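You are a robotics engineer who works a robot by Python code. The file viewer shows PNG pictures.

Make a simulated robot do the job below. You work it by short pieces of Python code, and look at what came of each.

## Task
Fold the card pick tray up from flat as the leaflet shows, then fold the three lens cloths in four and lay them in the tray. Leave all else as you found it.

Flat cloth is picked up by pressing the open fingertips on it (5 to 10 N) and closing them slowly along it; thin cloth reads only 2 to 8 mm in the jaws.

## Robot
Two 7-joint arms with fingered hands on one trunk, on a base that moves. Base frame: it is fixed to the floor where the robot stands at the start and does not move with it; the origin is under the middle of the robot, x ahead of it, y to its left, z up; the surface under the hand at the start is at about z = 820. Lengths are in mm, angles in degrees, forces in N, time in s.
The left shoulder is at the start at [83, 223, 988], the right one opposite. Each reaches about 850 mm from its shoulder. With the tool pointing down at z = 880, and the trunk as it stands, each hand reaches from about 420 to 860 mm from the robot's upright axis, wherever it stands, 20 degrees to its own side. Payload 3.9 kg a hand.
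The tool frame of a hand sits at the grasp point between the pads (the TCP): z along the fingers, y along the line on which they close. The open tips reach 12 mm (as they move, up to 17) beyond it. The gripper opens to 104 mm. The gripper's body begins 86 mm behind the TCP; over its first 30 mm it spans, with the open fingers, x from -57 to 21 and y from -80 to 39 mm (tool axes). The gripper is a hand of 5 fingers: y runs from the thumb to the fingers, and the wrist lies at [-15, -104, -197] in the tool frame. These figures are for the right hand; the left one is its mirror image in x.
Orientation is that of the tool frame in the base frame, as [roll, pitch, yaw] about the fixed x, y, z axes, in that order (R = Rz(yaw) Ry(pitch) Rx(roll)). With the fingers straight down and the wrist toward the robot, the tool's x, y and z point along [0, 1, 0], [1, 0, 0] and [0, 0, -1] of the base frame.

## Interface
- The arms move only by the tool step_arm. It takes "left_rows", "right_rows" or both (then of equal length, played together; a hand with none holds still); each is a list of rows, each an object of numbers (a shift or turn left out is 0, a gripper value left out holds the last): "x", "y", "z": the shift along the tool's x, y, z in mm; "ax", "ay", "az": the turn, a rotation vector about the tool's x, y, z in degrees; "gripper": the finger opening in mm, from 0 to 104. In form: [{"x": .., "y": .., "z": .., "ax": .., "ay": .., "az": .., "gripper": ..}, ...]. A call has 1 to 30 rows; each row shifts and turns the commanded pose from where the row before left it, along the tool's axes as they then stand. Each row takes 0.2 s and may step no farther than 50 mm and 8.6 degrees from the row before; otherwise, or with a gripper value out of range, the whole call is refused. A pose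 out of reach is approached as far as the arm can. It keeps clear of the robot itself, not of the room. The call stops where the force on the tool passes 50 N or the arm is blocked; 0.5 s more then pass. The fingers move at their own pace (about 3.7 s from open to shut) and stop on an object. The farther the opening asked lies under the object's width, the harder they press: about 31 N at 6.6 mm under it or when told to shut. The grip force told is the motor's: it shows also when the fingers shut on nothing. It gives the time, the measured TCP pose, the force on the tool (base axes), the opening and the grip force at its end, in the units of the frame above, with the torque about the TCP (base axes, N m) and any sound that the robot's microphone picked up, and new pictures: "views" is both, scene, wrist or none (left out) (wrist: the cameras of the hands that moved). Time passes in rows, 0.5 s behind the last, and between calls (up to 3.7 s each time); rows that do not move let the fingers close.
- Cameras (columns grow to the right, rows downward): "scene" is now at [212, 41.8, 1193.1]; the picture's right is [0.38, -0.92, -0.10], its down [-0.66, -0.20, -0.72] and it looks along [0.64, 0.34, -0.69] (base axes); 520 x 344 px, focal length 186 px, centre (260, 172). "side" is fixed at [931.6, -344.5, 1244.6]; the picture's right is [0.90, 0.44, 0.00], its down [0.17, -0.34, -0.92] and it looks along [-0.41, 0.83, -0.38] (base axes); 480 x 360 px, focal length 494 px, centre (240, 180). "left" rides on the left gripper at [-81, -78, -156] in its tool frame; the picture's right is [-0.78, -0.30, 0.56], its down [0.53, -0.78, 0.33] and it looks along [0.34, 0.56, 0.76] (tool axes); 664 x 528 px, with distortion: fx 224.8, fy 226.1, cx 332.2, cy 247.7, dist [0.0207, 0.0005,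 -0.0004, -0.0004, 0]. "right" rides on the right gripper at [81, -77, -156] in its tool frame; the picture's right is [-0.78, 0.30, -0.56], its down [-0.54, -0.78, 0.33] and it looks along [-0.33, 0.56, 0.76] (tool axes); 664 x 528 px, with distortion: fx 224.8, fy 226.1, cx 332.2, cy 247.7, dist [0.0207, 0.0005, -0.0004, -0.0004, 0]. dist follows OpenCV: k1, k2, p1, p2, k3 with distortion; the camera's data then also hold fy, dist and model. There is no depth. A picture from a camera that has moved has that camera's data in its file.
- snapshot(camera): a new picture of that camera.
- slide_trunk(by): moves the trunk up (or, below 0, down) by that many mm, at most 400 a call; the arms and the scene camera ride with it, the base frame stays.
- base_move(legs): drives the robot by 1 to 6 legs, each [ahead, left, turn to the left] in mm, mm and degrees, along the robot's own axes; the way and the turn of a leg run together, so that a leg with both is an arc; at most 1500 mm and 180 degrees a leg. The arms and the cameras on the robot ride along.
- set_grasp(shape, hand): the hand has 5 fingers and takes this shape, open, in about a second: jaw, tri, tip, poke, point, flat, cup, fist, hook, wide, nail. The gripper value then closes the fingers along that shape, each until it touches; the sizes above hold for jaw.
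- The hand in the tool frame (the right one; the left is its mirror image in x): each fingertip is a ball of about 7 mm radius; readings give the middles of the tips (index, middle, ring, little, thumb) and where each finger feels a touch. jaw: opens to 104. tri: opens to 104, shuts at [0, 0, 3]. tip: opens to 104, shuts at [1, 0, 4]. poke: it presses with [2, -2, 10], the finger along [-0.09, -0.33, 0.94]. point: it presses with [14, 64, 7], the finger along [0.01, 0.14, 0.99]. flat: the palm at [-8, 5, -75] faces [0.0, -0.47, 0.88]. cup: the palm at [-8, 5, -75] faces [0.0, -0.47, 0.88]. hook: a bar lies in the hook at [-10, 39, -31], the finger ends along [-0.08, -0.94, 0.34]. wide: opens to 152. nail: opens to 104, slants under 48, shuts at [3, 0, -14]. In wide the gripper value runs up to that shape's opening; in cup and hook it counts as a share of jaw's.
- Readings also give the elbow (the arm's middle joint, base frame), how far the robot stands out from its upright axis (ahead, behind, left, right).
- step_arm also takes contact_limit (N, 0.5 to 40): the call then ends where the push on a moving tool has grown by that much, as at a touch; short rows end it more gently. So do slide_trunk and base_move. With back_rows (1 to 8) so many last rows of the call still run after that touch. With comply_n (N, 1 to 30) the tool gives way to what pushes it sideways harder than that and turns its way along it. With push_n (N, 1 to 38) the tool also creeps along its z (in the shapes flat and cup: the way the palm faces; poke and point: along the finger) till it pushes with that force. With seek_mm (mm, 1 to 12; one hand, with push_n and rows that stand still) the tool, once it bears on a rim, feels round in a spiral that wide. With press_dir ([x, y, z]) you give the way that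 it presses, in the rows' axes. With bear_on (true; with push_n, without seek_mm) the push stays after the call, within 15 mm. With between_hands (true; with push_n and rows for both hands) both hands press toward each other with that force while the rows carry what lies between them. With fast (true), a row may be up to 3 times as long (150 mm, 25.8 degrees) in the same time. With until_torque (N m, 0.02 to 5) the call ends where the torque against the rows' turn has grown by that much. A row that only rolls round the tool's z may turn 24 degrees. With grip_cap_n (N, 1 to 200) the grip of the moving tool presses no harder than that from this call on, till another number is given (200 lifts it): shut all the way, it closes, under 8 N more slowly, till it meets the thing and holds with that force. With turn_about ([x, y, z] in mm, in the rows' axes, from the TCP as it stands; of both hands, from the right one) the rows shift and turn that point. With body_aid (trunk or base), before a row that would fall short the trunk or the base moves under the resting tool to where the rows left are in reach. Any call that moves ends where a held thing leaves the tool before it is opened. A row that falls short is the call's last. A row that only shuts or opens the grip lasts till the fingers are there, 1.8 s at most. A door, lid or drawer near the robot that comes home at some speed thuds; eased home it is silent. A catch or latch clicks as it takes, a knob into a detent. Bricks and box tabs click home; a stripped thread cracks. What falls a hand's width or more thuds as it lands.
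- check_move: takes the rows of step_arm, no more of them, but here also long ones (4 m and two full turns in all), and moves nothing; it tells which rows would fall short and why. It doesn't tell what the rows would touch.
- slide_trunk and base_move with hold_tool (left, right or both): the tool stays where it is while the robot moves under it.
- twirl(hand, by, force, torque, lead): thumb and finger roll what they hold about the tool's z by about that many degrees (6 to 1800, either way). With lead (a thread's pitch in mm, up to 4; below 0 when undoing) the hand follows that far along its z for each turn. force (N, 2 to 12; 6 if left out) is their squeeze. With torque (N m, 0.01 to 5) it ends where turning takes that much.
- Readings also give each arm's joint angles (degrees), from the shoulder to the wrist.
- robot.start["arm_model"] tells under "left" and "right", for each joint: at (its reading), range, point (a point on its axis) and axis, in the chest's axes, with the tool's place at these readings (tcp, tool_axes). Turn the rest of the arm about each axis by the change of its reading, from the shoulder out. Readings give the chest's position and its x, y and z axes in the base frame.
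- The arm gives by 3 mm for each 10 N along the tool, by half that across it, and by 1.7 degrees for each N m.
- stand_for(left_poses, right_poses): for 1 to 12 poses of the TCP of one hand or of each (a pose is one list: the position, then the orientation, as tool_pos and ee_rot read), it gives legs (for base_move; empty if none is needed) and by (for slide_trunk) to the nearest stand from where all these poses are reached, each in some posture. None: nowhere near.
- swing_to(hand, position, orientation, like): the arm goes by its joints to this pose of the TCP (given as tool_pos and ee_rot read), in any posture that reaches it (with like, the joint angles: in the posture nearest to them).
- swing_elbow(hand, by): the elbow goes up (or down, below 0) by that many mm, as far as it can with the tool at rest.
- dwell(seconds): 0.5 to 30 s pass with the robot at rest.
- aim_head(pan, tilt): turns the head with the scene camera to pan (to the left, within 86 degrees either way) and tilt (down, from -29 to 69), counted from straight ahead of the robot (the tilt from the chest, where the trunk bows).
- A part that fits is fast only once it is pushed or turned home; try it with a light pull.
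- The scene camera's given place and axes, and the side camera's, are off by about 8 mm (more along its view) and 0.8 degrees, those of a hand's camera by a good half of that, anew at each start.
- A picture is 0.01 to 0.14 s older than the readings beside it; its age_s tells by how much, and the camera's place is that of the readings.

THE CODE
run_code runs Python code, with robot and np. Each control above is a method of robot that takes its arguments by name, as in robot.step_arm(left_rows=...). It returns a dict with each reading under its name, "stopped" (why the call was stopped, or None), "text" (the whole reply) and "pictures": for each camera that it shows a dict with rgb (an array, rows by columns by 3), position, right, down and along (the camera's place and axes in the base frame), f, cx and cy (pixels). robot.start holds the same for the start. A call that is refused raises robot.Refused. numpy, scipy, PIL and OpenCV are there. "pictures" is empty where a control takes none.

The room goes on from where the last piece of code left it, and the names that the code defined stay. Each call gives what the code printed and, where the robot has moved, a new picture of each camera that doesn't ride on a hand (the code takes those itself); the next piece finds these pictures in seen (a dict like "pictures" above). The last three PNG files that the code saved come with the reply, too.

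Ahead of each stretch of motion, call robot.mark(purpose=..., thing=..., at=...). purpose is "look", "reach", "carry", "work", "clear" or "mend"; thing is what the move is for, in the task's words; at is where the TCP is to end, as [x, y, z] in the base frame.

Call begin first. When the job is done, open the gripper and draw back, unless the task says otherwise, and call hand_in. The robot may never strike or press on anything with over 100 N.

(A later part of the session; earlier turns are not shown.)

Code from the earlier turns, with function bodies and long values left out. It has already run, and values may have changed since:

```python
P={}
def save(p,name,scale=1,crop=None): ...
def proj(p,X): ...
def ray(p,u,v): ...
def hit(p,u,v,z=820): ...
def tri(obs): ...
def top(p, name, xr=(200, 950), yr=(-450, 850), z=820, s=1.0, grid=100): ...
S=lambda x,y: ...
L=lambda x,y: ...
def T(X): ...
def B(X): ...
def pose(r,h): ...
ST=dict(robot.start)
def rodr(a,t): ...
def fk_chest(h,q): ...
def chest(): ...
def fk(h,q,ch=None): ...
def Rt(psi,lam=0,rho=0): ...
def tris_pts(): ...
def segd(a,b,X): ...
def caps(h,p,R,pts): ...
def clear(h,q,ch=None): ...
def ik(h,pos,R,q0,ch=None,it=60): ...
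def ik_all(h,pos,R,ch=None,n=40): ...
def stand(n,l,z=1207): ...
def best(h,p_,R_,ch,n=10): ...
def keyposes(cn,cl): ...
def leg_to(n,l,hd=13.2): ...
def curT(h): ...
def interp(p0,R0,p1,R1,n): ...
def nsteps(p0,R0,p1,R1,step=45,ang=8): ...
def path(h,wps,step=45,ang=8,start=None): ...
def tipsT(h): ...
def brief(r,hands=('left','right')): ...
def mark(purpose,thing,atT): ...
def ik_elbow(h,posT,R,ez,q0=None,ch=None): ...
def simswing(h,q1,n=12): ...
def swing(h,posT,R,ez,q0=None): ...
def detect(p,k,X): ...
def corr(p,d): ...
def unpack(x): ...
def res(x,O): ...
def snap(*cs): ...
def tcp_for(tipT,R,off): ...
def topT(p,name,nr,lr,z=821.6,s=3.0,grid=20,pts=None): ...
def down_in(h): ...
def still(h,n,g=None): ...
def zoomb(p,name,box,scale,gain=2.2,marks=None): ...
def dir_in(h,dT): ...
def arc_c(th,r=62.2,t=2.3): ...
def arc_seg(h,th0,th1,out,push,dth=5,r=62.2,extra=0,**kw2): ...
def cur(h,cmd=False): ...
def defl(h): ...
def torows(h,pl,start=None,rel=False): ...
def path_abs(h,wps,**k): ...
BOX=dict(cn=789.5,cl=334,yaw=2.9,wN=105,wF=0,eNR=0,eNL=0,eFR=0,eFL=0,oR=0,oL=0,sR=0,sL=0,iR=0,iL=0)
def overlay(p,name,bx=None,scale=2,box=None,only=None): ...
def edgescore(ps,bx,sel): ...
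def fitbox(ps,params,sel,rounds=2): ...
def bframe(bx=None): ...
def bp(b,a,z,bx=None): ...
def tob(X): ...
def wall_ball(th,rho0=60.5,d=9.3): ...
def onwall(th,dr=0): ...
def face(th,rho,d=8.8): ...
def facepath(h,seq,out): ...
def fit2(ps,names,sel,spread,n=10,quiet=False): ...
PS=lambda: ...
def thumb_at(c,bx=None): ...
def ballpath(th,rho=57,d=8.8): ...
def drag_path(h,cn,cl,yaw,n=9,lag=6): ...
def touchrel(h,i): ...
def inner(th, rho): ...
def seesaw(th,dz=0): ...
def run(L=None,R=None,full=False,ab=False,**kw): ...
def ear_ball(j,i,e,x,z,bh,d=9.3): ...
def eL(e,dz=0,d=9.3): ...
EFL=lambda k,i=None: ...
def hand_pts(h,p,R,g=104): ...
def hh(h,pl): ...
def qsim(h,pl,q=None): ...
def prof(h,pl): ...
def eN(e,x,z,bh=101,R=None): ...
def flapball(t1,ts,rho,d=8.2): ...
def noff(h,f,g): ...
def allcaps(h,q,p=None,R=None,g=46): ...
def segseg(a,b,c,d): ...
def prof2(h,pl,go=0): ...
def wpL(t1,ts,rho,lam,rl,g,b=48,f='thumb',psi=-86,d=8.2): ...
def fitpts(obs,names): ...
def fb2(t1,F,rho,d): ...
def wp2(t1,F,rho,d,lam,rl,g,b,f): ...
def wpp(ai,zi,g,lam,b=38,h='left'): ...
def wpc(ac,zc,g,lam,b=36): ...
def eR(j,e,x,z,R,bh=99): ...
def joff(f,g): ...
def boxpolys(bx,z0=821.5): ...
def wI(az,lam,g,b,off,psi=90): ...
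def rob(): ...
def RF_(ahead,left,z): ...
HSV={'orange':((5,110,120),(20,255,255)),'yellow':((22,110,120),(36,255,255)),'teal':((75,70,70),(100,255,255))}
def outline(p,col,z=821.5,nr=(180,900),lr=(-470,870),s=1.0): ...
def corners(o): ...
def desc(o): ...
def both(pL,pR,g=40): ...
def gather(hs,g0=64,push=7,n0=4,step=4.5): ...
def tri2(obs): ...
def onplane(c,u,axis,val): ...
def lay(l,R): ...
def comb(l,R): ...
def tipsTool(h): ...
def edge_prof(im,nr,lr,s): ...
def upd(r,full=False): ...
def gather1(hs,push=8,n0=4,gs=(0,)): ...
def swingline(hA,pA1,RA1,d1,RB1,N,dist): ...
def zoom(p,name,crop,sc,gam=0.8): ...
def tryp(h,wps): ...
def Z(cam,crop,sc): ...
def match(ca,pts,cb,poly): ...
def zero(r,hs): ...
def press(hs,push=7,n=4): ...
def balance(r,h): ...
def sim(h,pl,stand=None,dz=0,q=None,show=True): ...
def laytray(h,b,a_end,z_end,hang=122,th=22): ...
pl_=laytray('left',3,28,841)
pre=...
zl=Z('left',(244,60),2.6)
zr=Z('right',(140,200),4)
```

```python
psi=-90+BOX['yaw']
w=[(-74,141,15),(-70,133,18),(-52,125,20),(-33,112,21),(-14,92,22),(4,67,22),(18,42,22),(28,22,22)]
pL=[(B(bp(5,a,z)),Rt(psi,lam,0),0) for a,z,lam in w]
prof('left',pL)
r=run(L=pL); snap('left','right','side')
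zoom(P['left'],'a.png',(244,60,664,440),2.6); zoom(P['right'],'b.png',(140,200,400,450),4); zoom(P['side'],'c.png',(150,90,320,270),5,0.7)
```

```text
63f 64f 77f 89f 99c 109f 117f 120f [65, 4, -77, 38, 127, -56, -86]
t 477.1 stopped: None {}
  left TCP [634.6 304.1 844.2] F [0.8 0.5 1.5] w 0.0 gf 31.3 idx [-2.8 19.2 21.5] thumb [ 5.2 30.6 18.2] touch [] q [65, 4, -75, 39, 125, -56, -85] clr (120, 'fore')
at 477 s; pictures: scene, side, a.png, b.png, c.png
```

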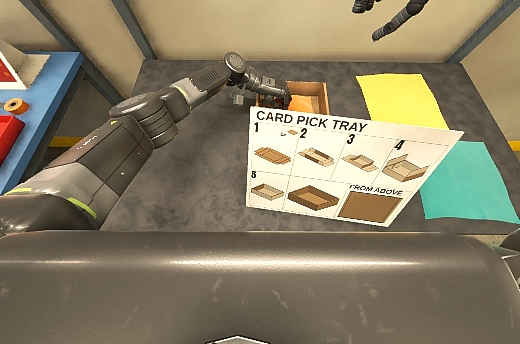

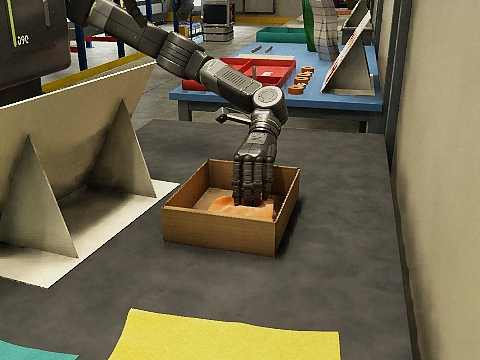

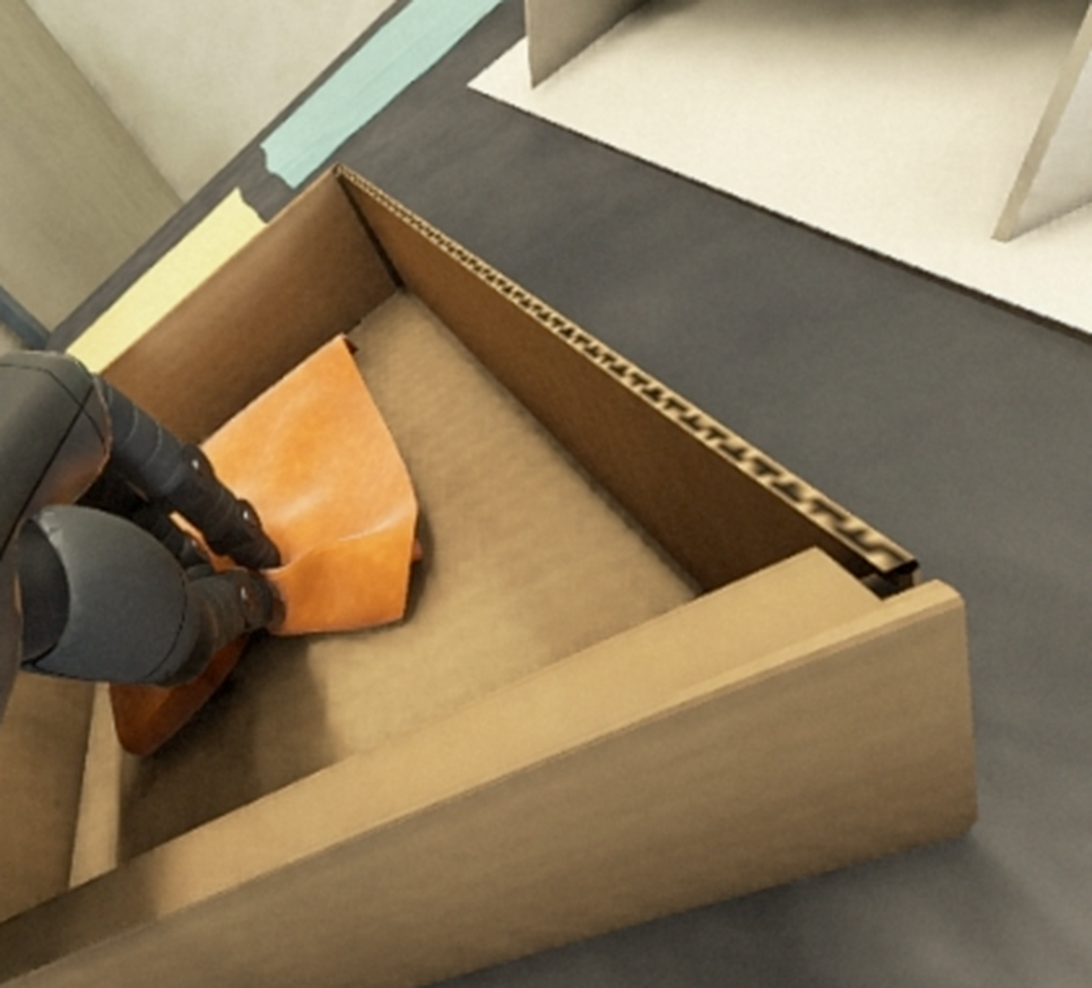

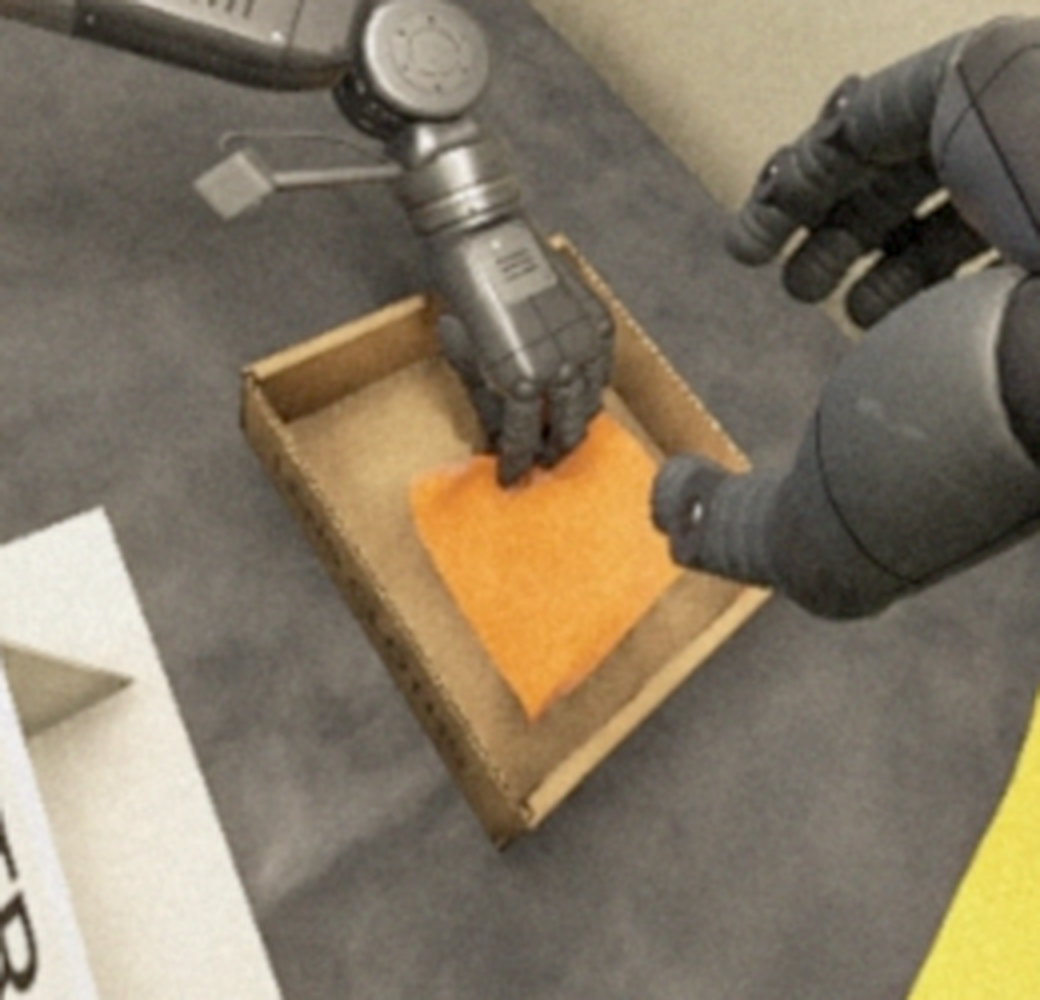

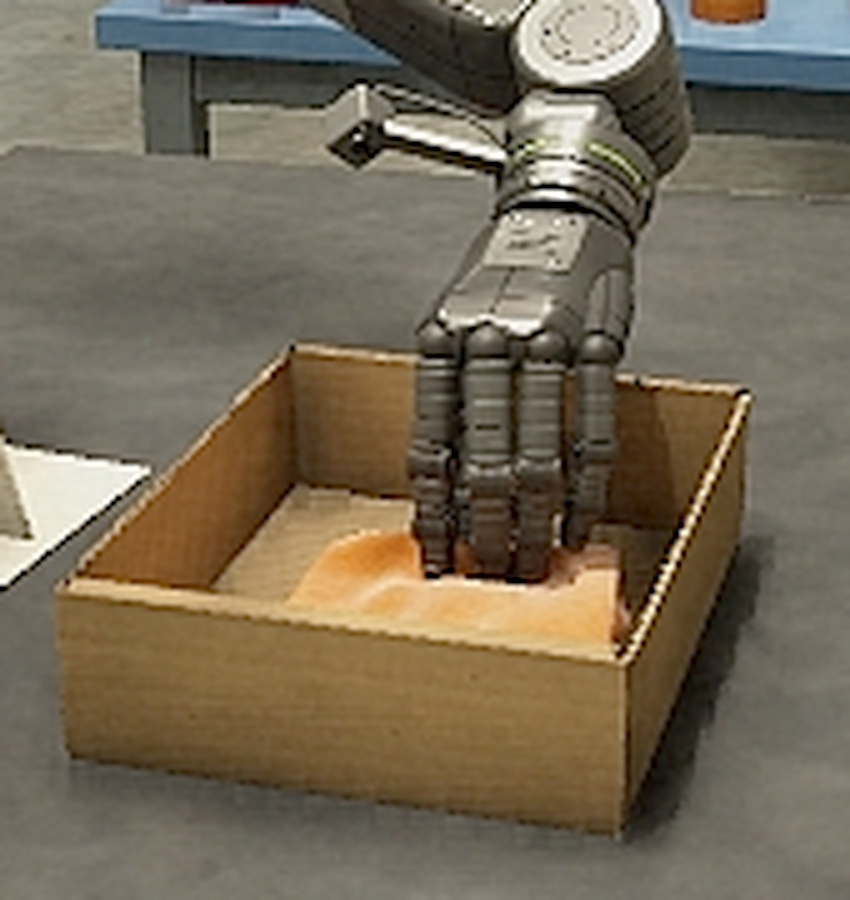

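```python
R22=Rt(psi,22,0)
pL=[(B(bp(5,a,z)),Rt(psi,lam,0),g) for a,z,lam,g in[(22,25,22,12),(19,27,22,22),(29,39,21,24),(35,70,18,28),(40,115,14,34),(45,160,12,40)]]
mark('clear','orange lens cloth',bp(5,45,160))
r=run(L=pL); snap('left','right','side')
zoom(P['left'],'a.png',(300,160,664,480),3); zoom(P['right'],'b.png',(140,200,400,450),4); zoom(P['side'],'c.png',(150,140,320,270),6,0.7)
```

```text
t 479.0 stopped: None {}
  left TCP [636.4 321.6 980.4] F [1.1 0.5 0.1] w 39.0 gf 0.0 idx [ -0.7  18.7 161.1] thumb [  6.   72.7 149.9] touch [] q [83, 11, -85, 57, 122, -58, -60] clr (103, 'cam')
at 479 s; pictures: scene, side, a.png, b.png, c.png
```

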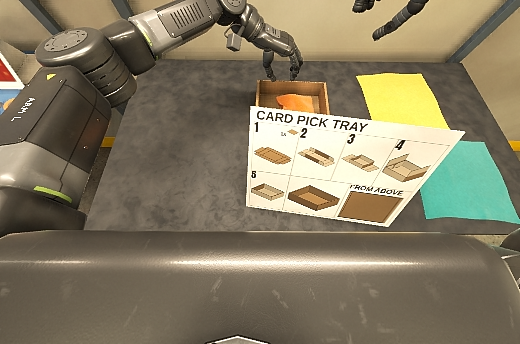

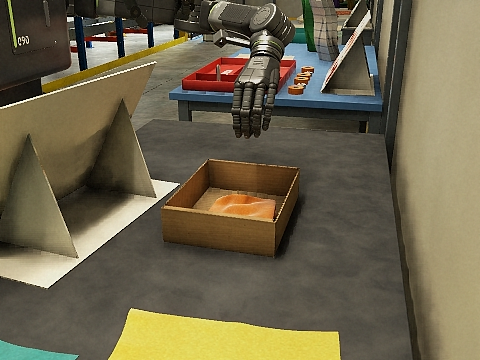

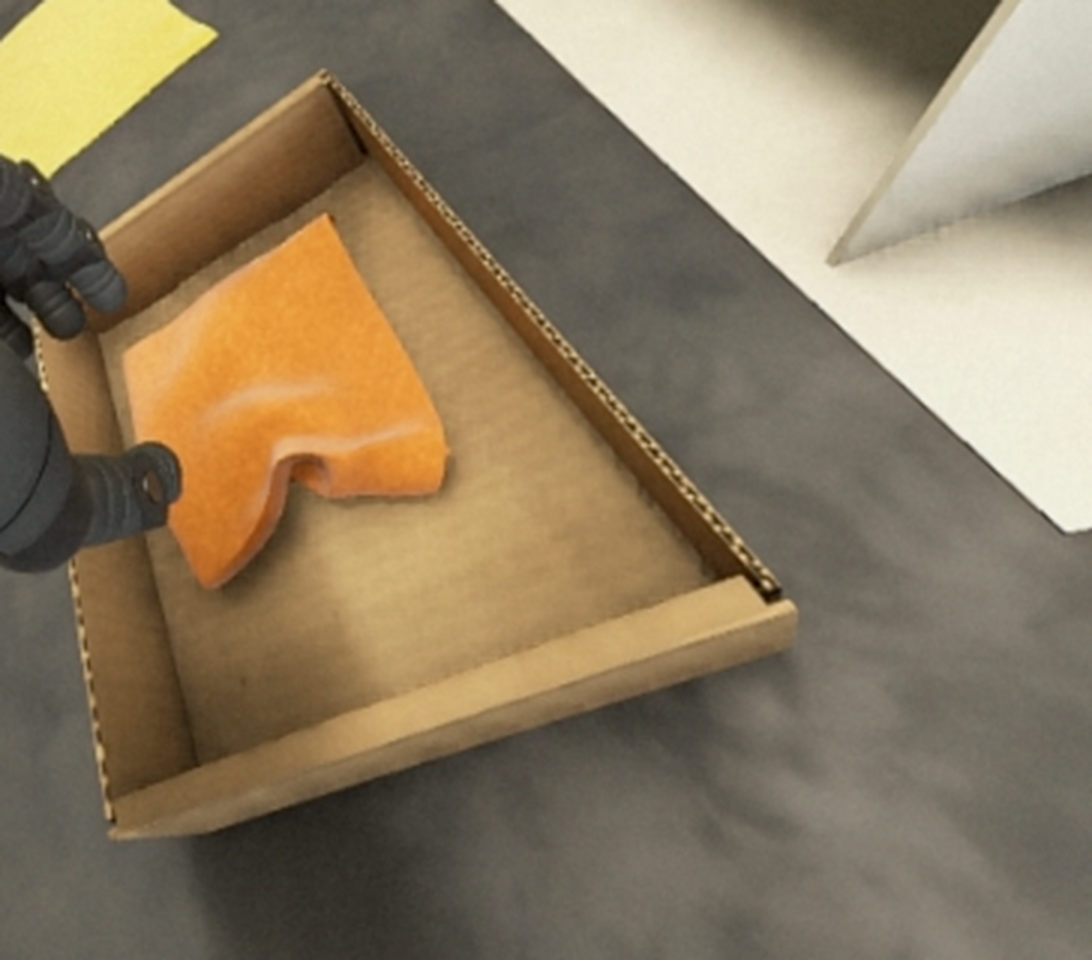

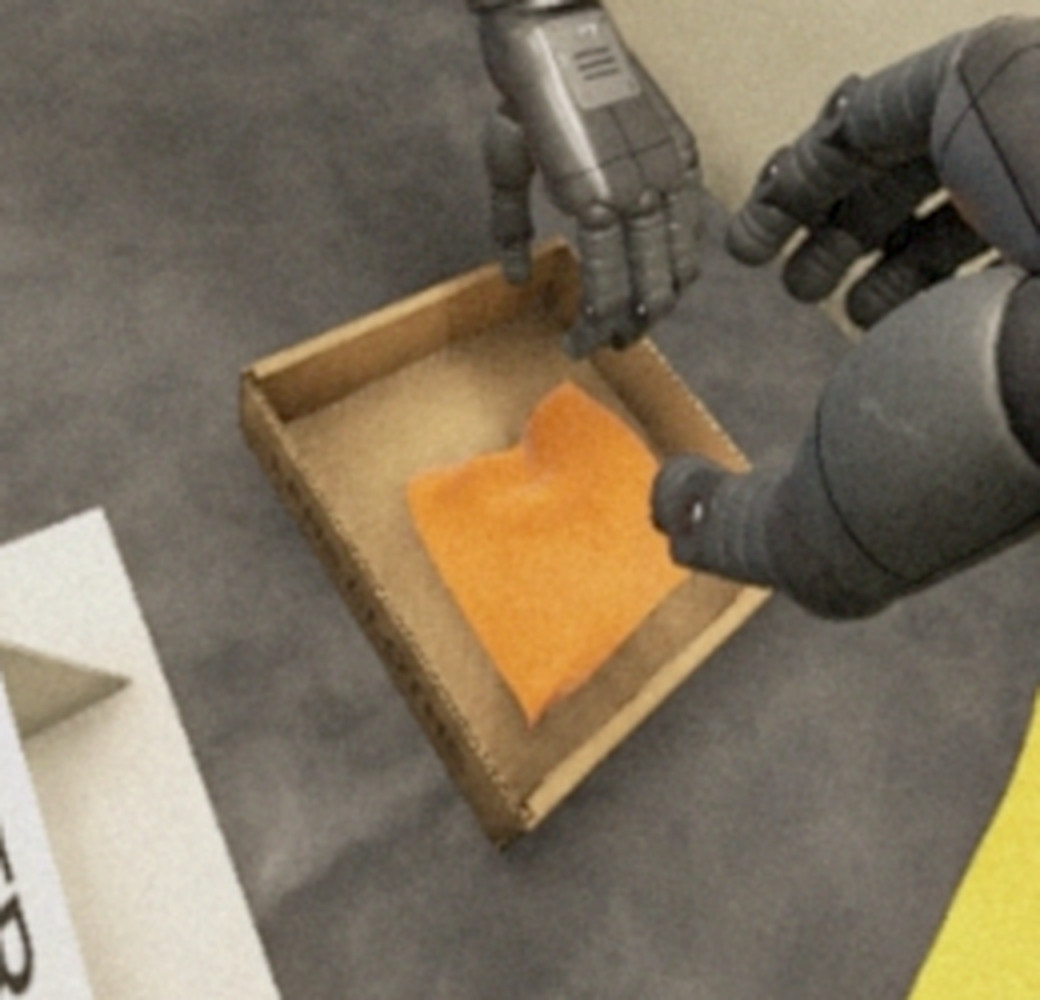

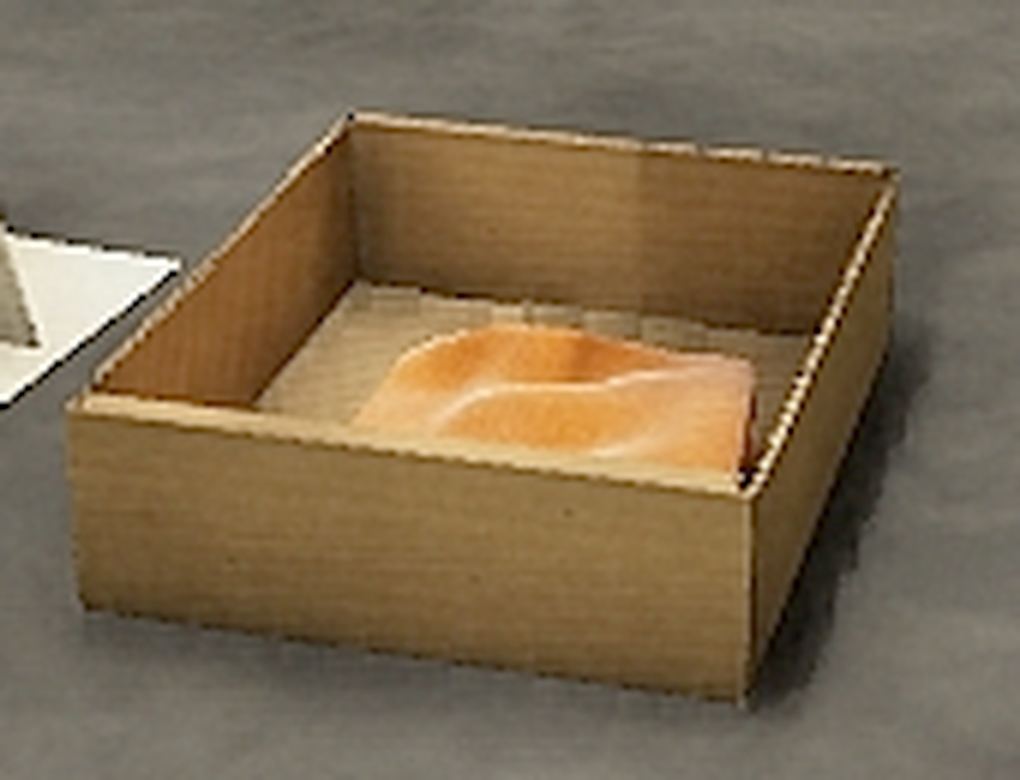

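```python
zl=Z('left',(300,160),3); zr=Z('right',(140,200),4)
for nm,a,b in[('free near',(330,213),(533,725)),('fold near',(445,478),(408,488)),('fold far',(215,588),(568,381)),('pucker',(305,452),(525,447))]:
    q,e=tri2([zl(*a),zr(*b)]); print(nm,tob(q),e)
print('free far',tob(T(hit(P['left'],*zl(123,358)[1],833))))
print('pucker side',[ (tob(q),e) for q,e in [tri2([zl(305,448),('side',(150+530/6-3.5,140+327/6-3))])]])
topT(P['left'],'a.png',(510,750),(140,410),z=832,s=4); topT(P['right'],'b.png',(510,750),(140,410),z=832,s=4)
zoom(P['left'],'c.png',(330,260,470,370),8)
```

```text
free near [-61.  -91.7  10.6] [1.9, 1.9]
fold near [-44.3  47.8   2.5] [0.4, 0.4]
fold far [62.1 52.4 13.9] [2.8, 2.8]
pucker [ 1.2 25.1 33.5] [6.7, 6.7]
free far [ 75.4 -81.8  11.5]
pucker side [(array([-9.2, 28.1, 37.9]), [2.0, 2.0])]
at 479 s; pictures: a.png, b.png, c.png
```

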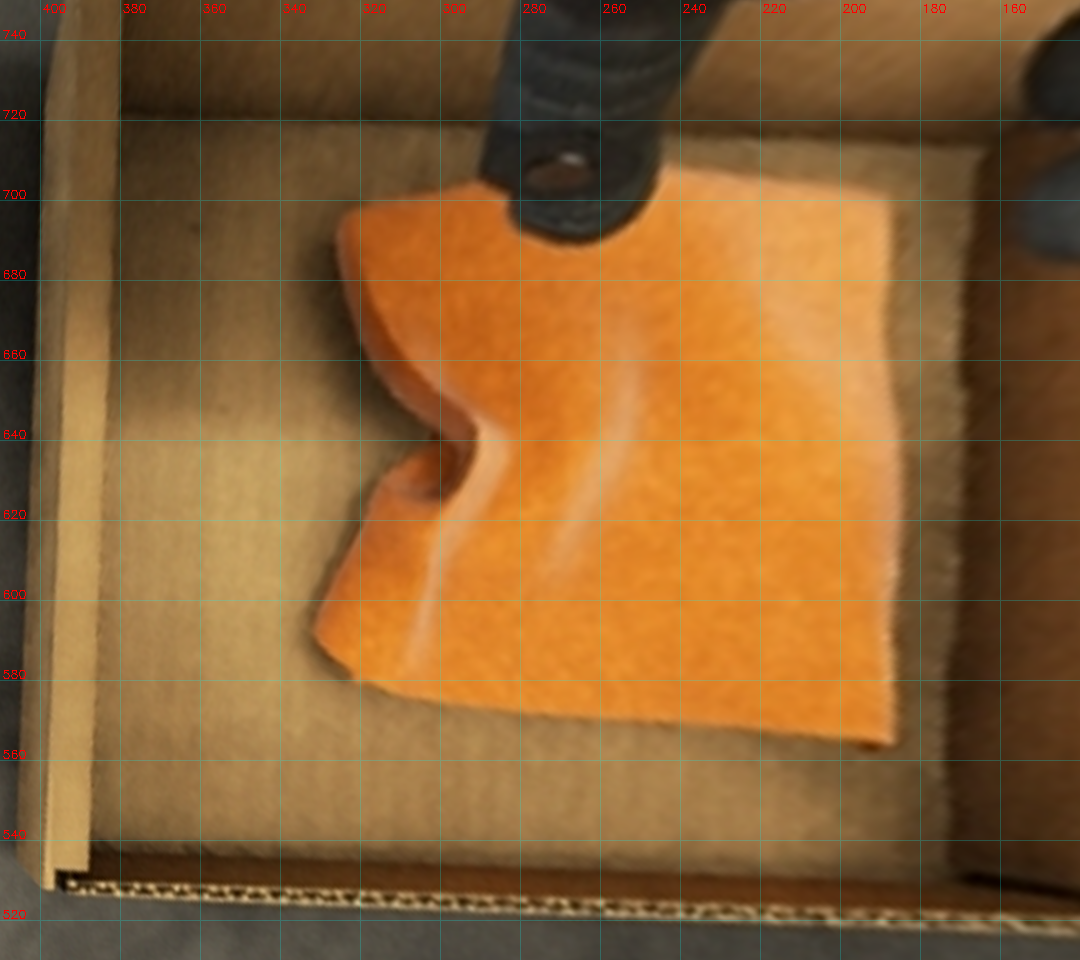

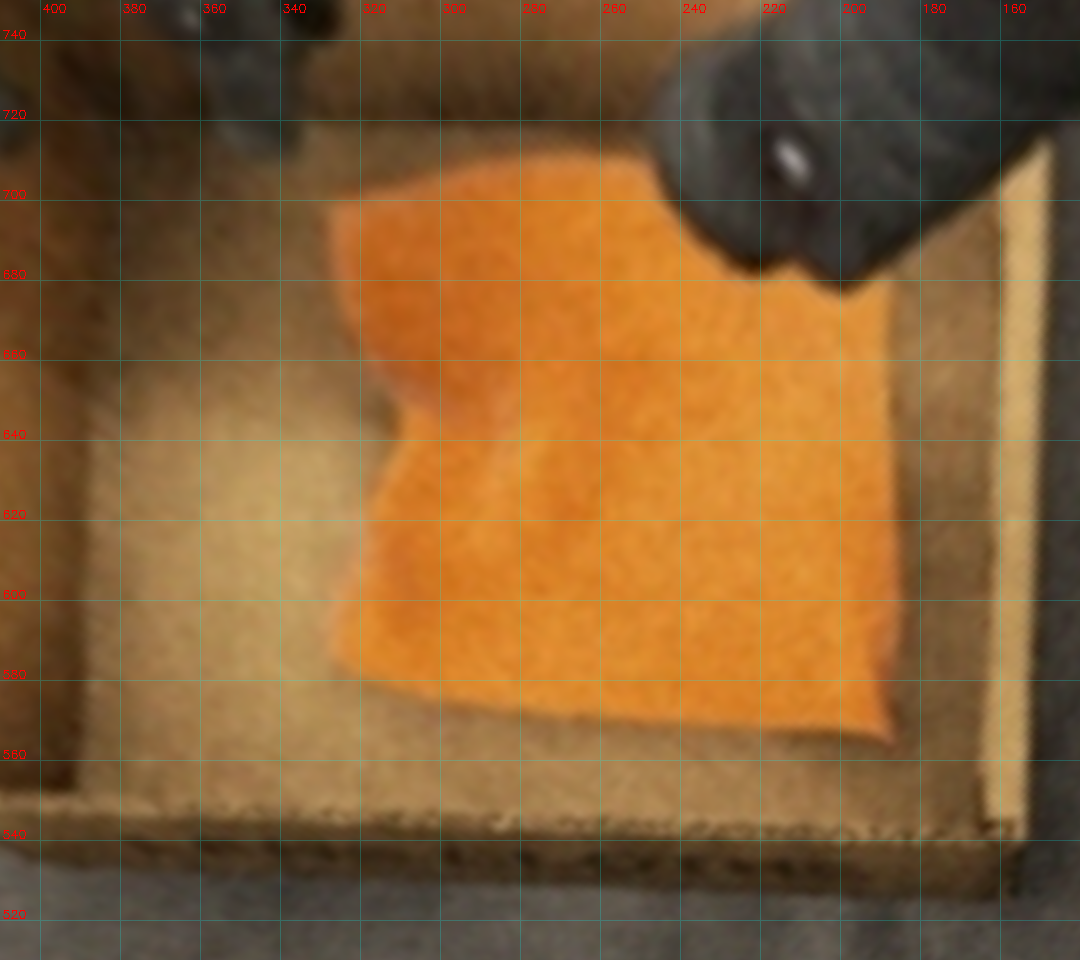

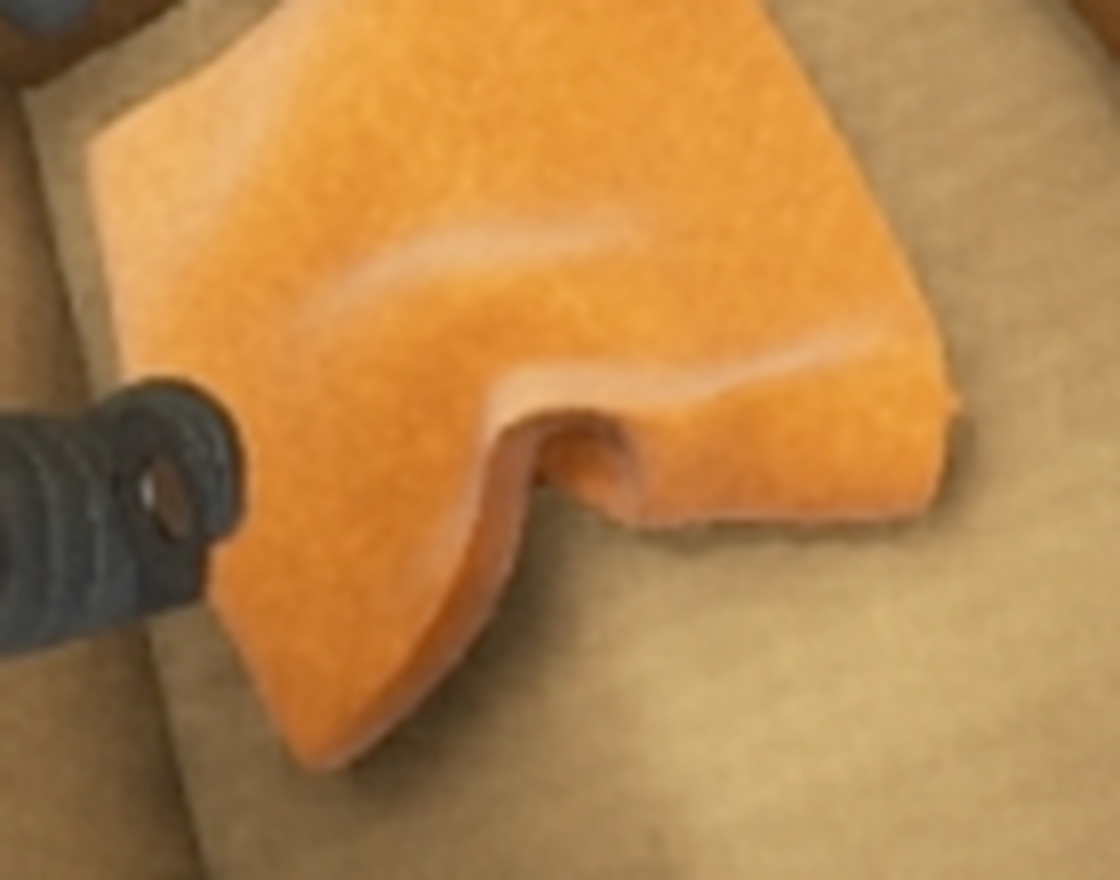

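```python
def fingerpath(h,b,pts,g,lam,psi):
    R=Rt(psi,lam,0); off=np.array([0,g/2+7,3.8]); return [(B(bp(b,a,z))-R@off,R,g) for a,z in pts]
dn=fingerpath('left',2,[(2,52),(6,32),(16,24),(27,17),(35,12.5),(37,12),(37,12)],24,-6,psi)
up=fingerpath('left',2,[(38,22),(36,60)],24,-6,psi)
pL=path('left',[(T(dn[0][0]),dn[0][1],24)])+dn[1:]+up+path('left',[(bp(3,50,160),Rt(psi,4,0),36)],start=up[-1][:2])
prof('left',pL)
mark('work','orange lens cloth',T(dn[-1][0]))
r=run(L=pL); snap('left','right','side')
zoom(P['left'],'a.png',(300,160,664,480),3); topT(P['right'],'b.png',(510,750),(140,410),z=832,s=4); zoom(P['side'],'c.png',(150,140,320,270),6,0.7)
```

```text
93c 90c 74f 69f 75f 82f 87f 88f 88f 92f 90c 89c 94c 104c [87, 9, -90, 57, 119, -60, -54]
t 482.5 stopped: None {}
  left TCP [634.4 325.9 982.2] F [ 0.6  0.2 -0.1] w 36.1 gf 0.1 idx [ -2.7  24.  158.7] thumb [  3.5  74.1 155.7] touch [] q [86, 9, -86, 57, 115, -62, -53] clr (104, 'cam')
at 483 s; pictures: scene, side, a.png, b.png, c.png
```

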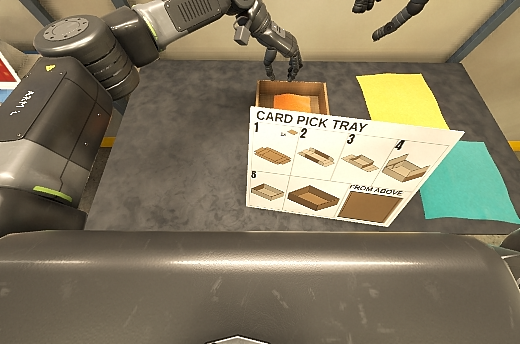

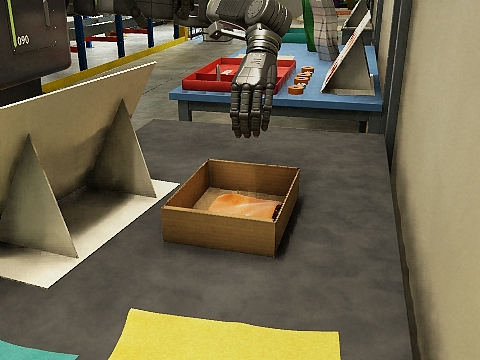

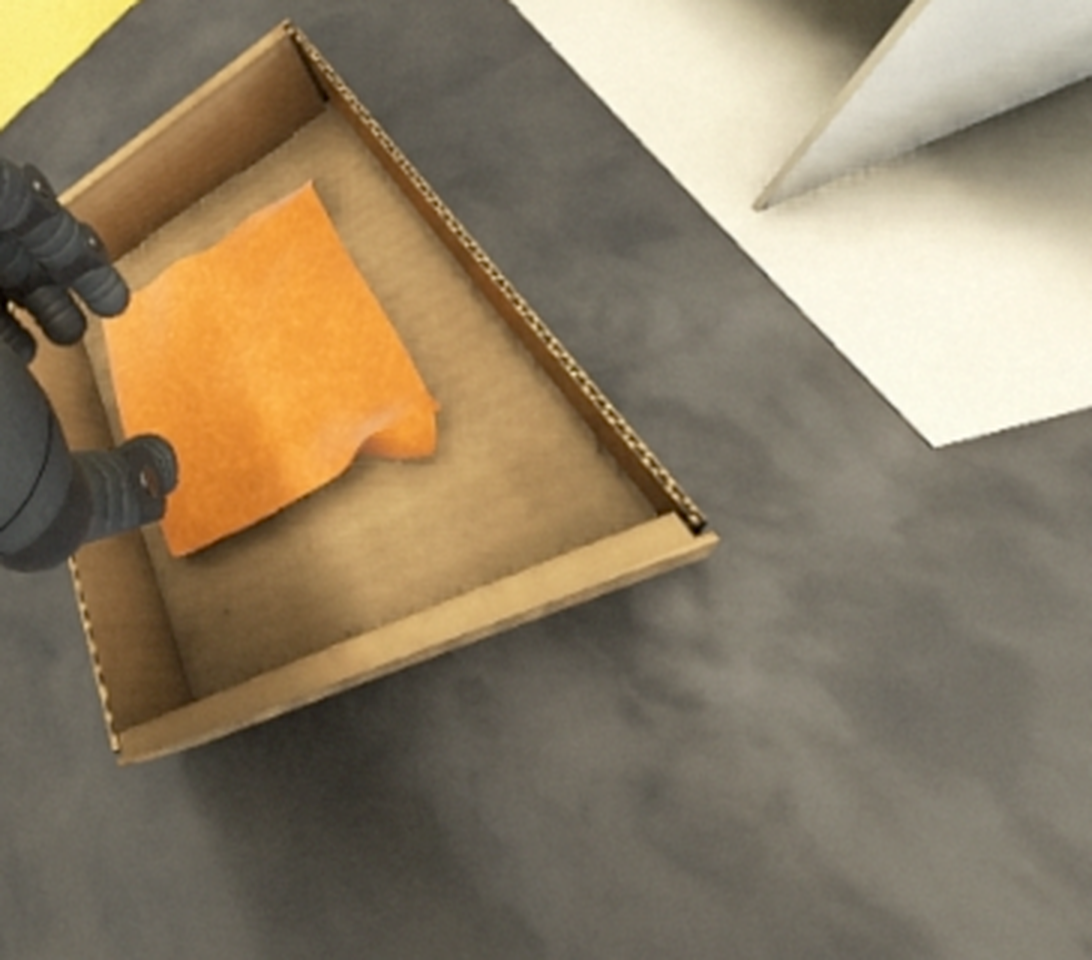

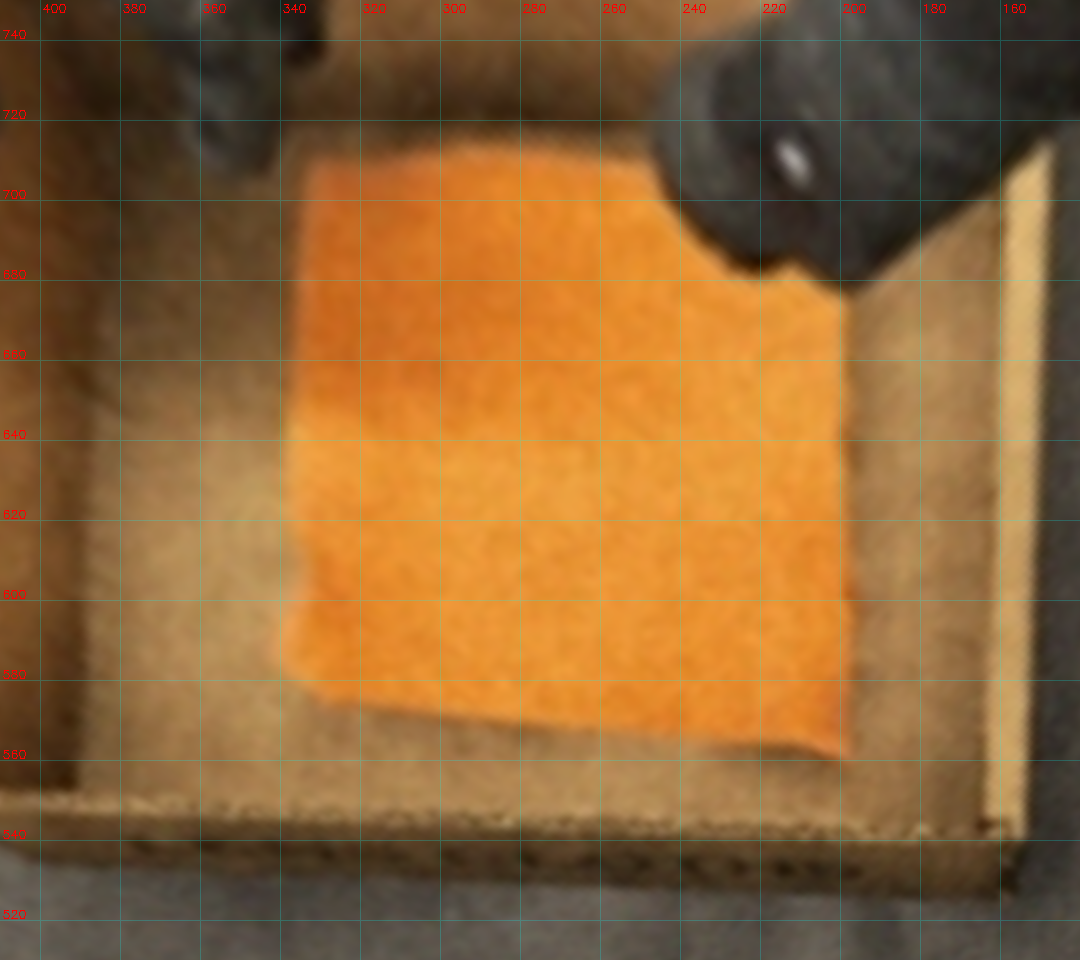

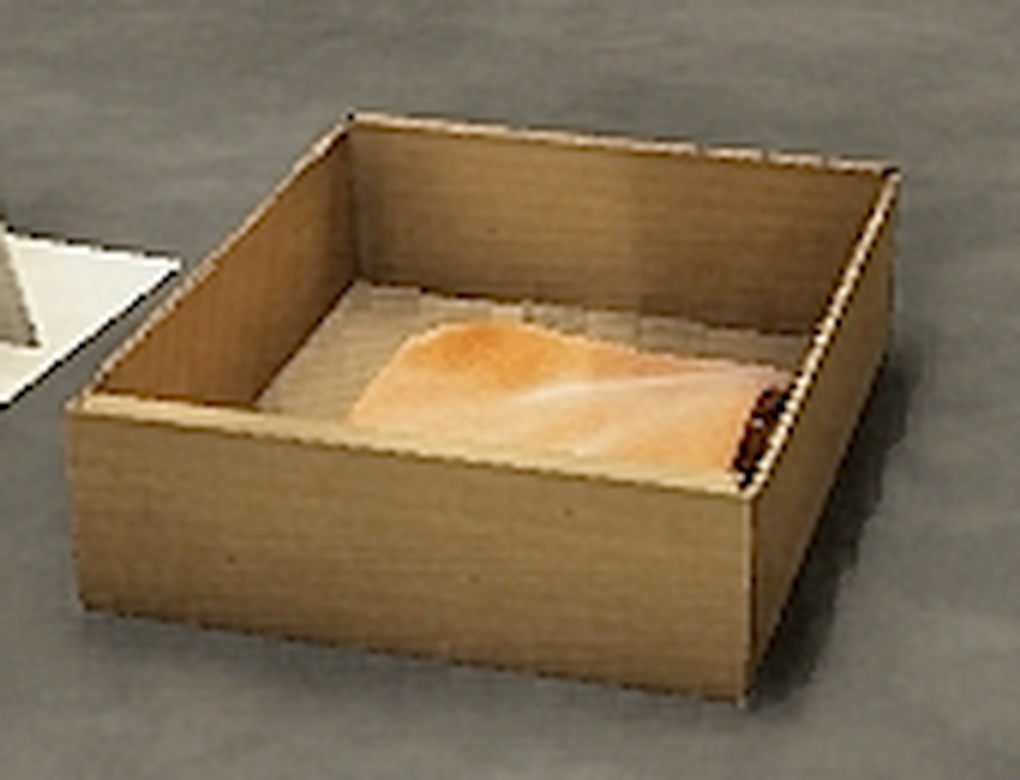

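```python
snap('scene')
topT(P['right'],'a.png',(190,900),(-500,40),z=822,s=1.5,grid=50); topT(P['scene'],'b.png',(190,900),(-500,40),z=822,s=1.5,grid=50); topT(P['left'],'c.png',(190,900),(-500,40),z=822,s=1.5,grid=50)
print(HSV); print(ST['trunk travel left (down, up)'])
```

```text
{'orange': ((5, 110, 120), (20, 255, 255)), 'yellow': ((22, 110, 120), (36, 255, 255)), 'teal': ((75, 70, 70), (100, 255, 255))}
[-321.0, 70.0]
at 483 s; pictures: a.png, b.png, c.png
```

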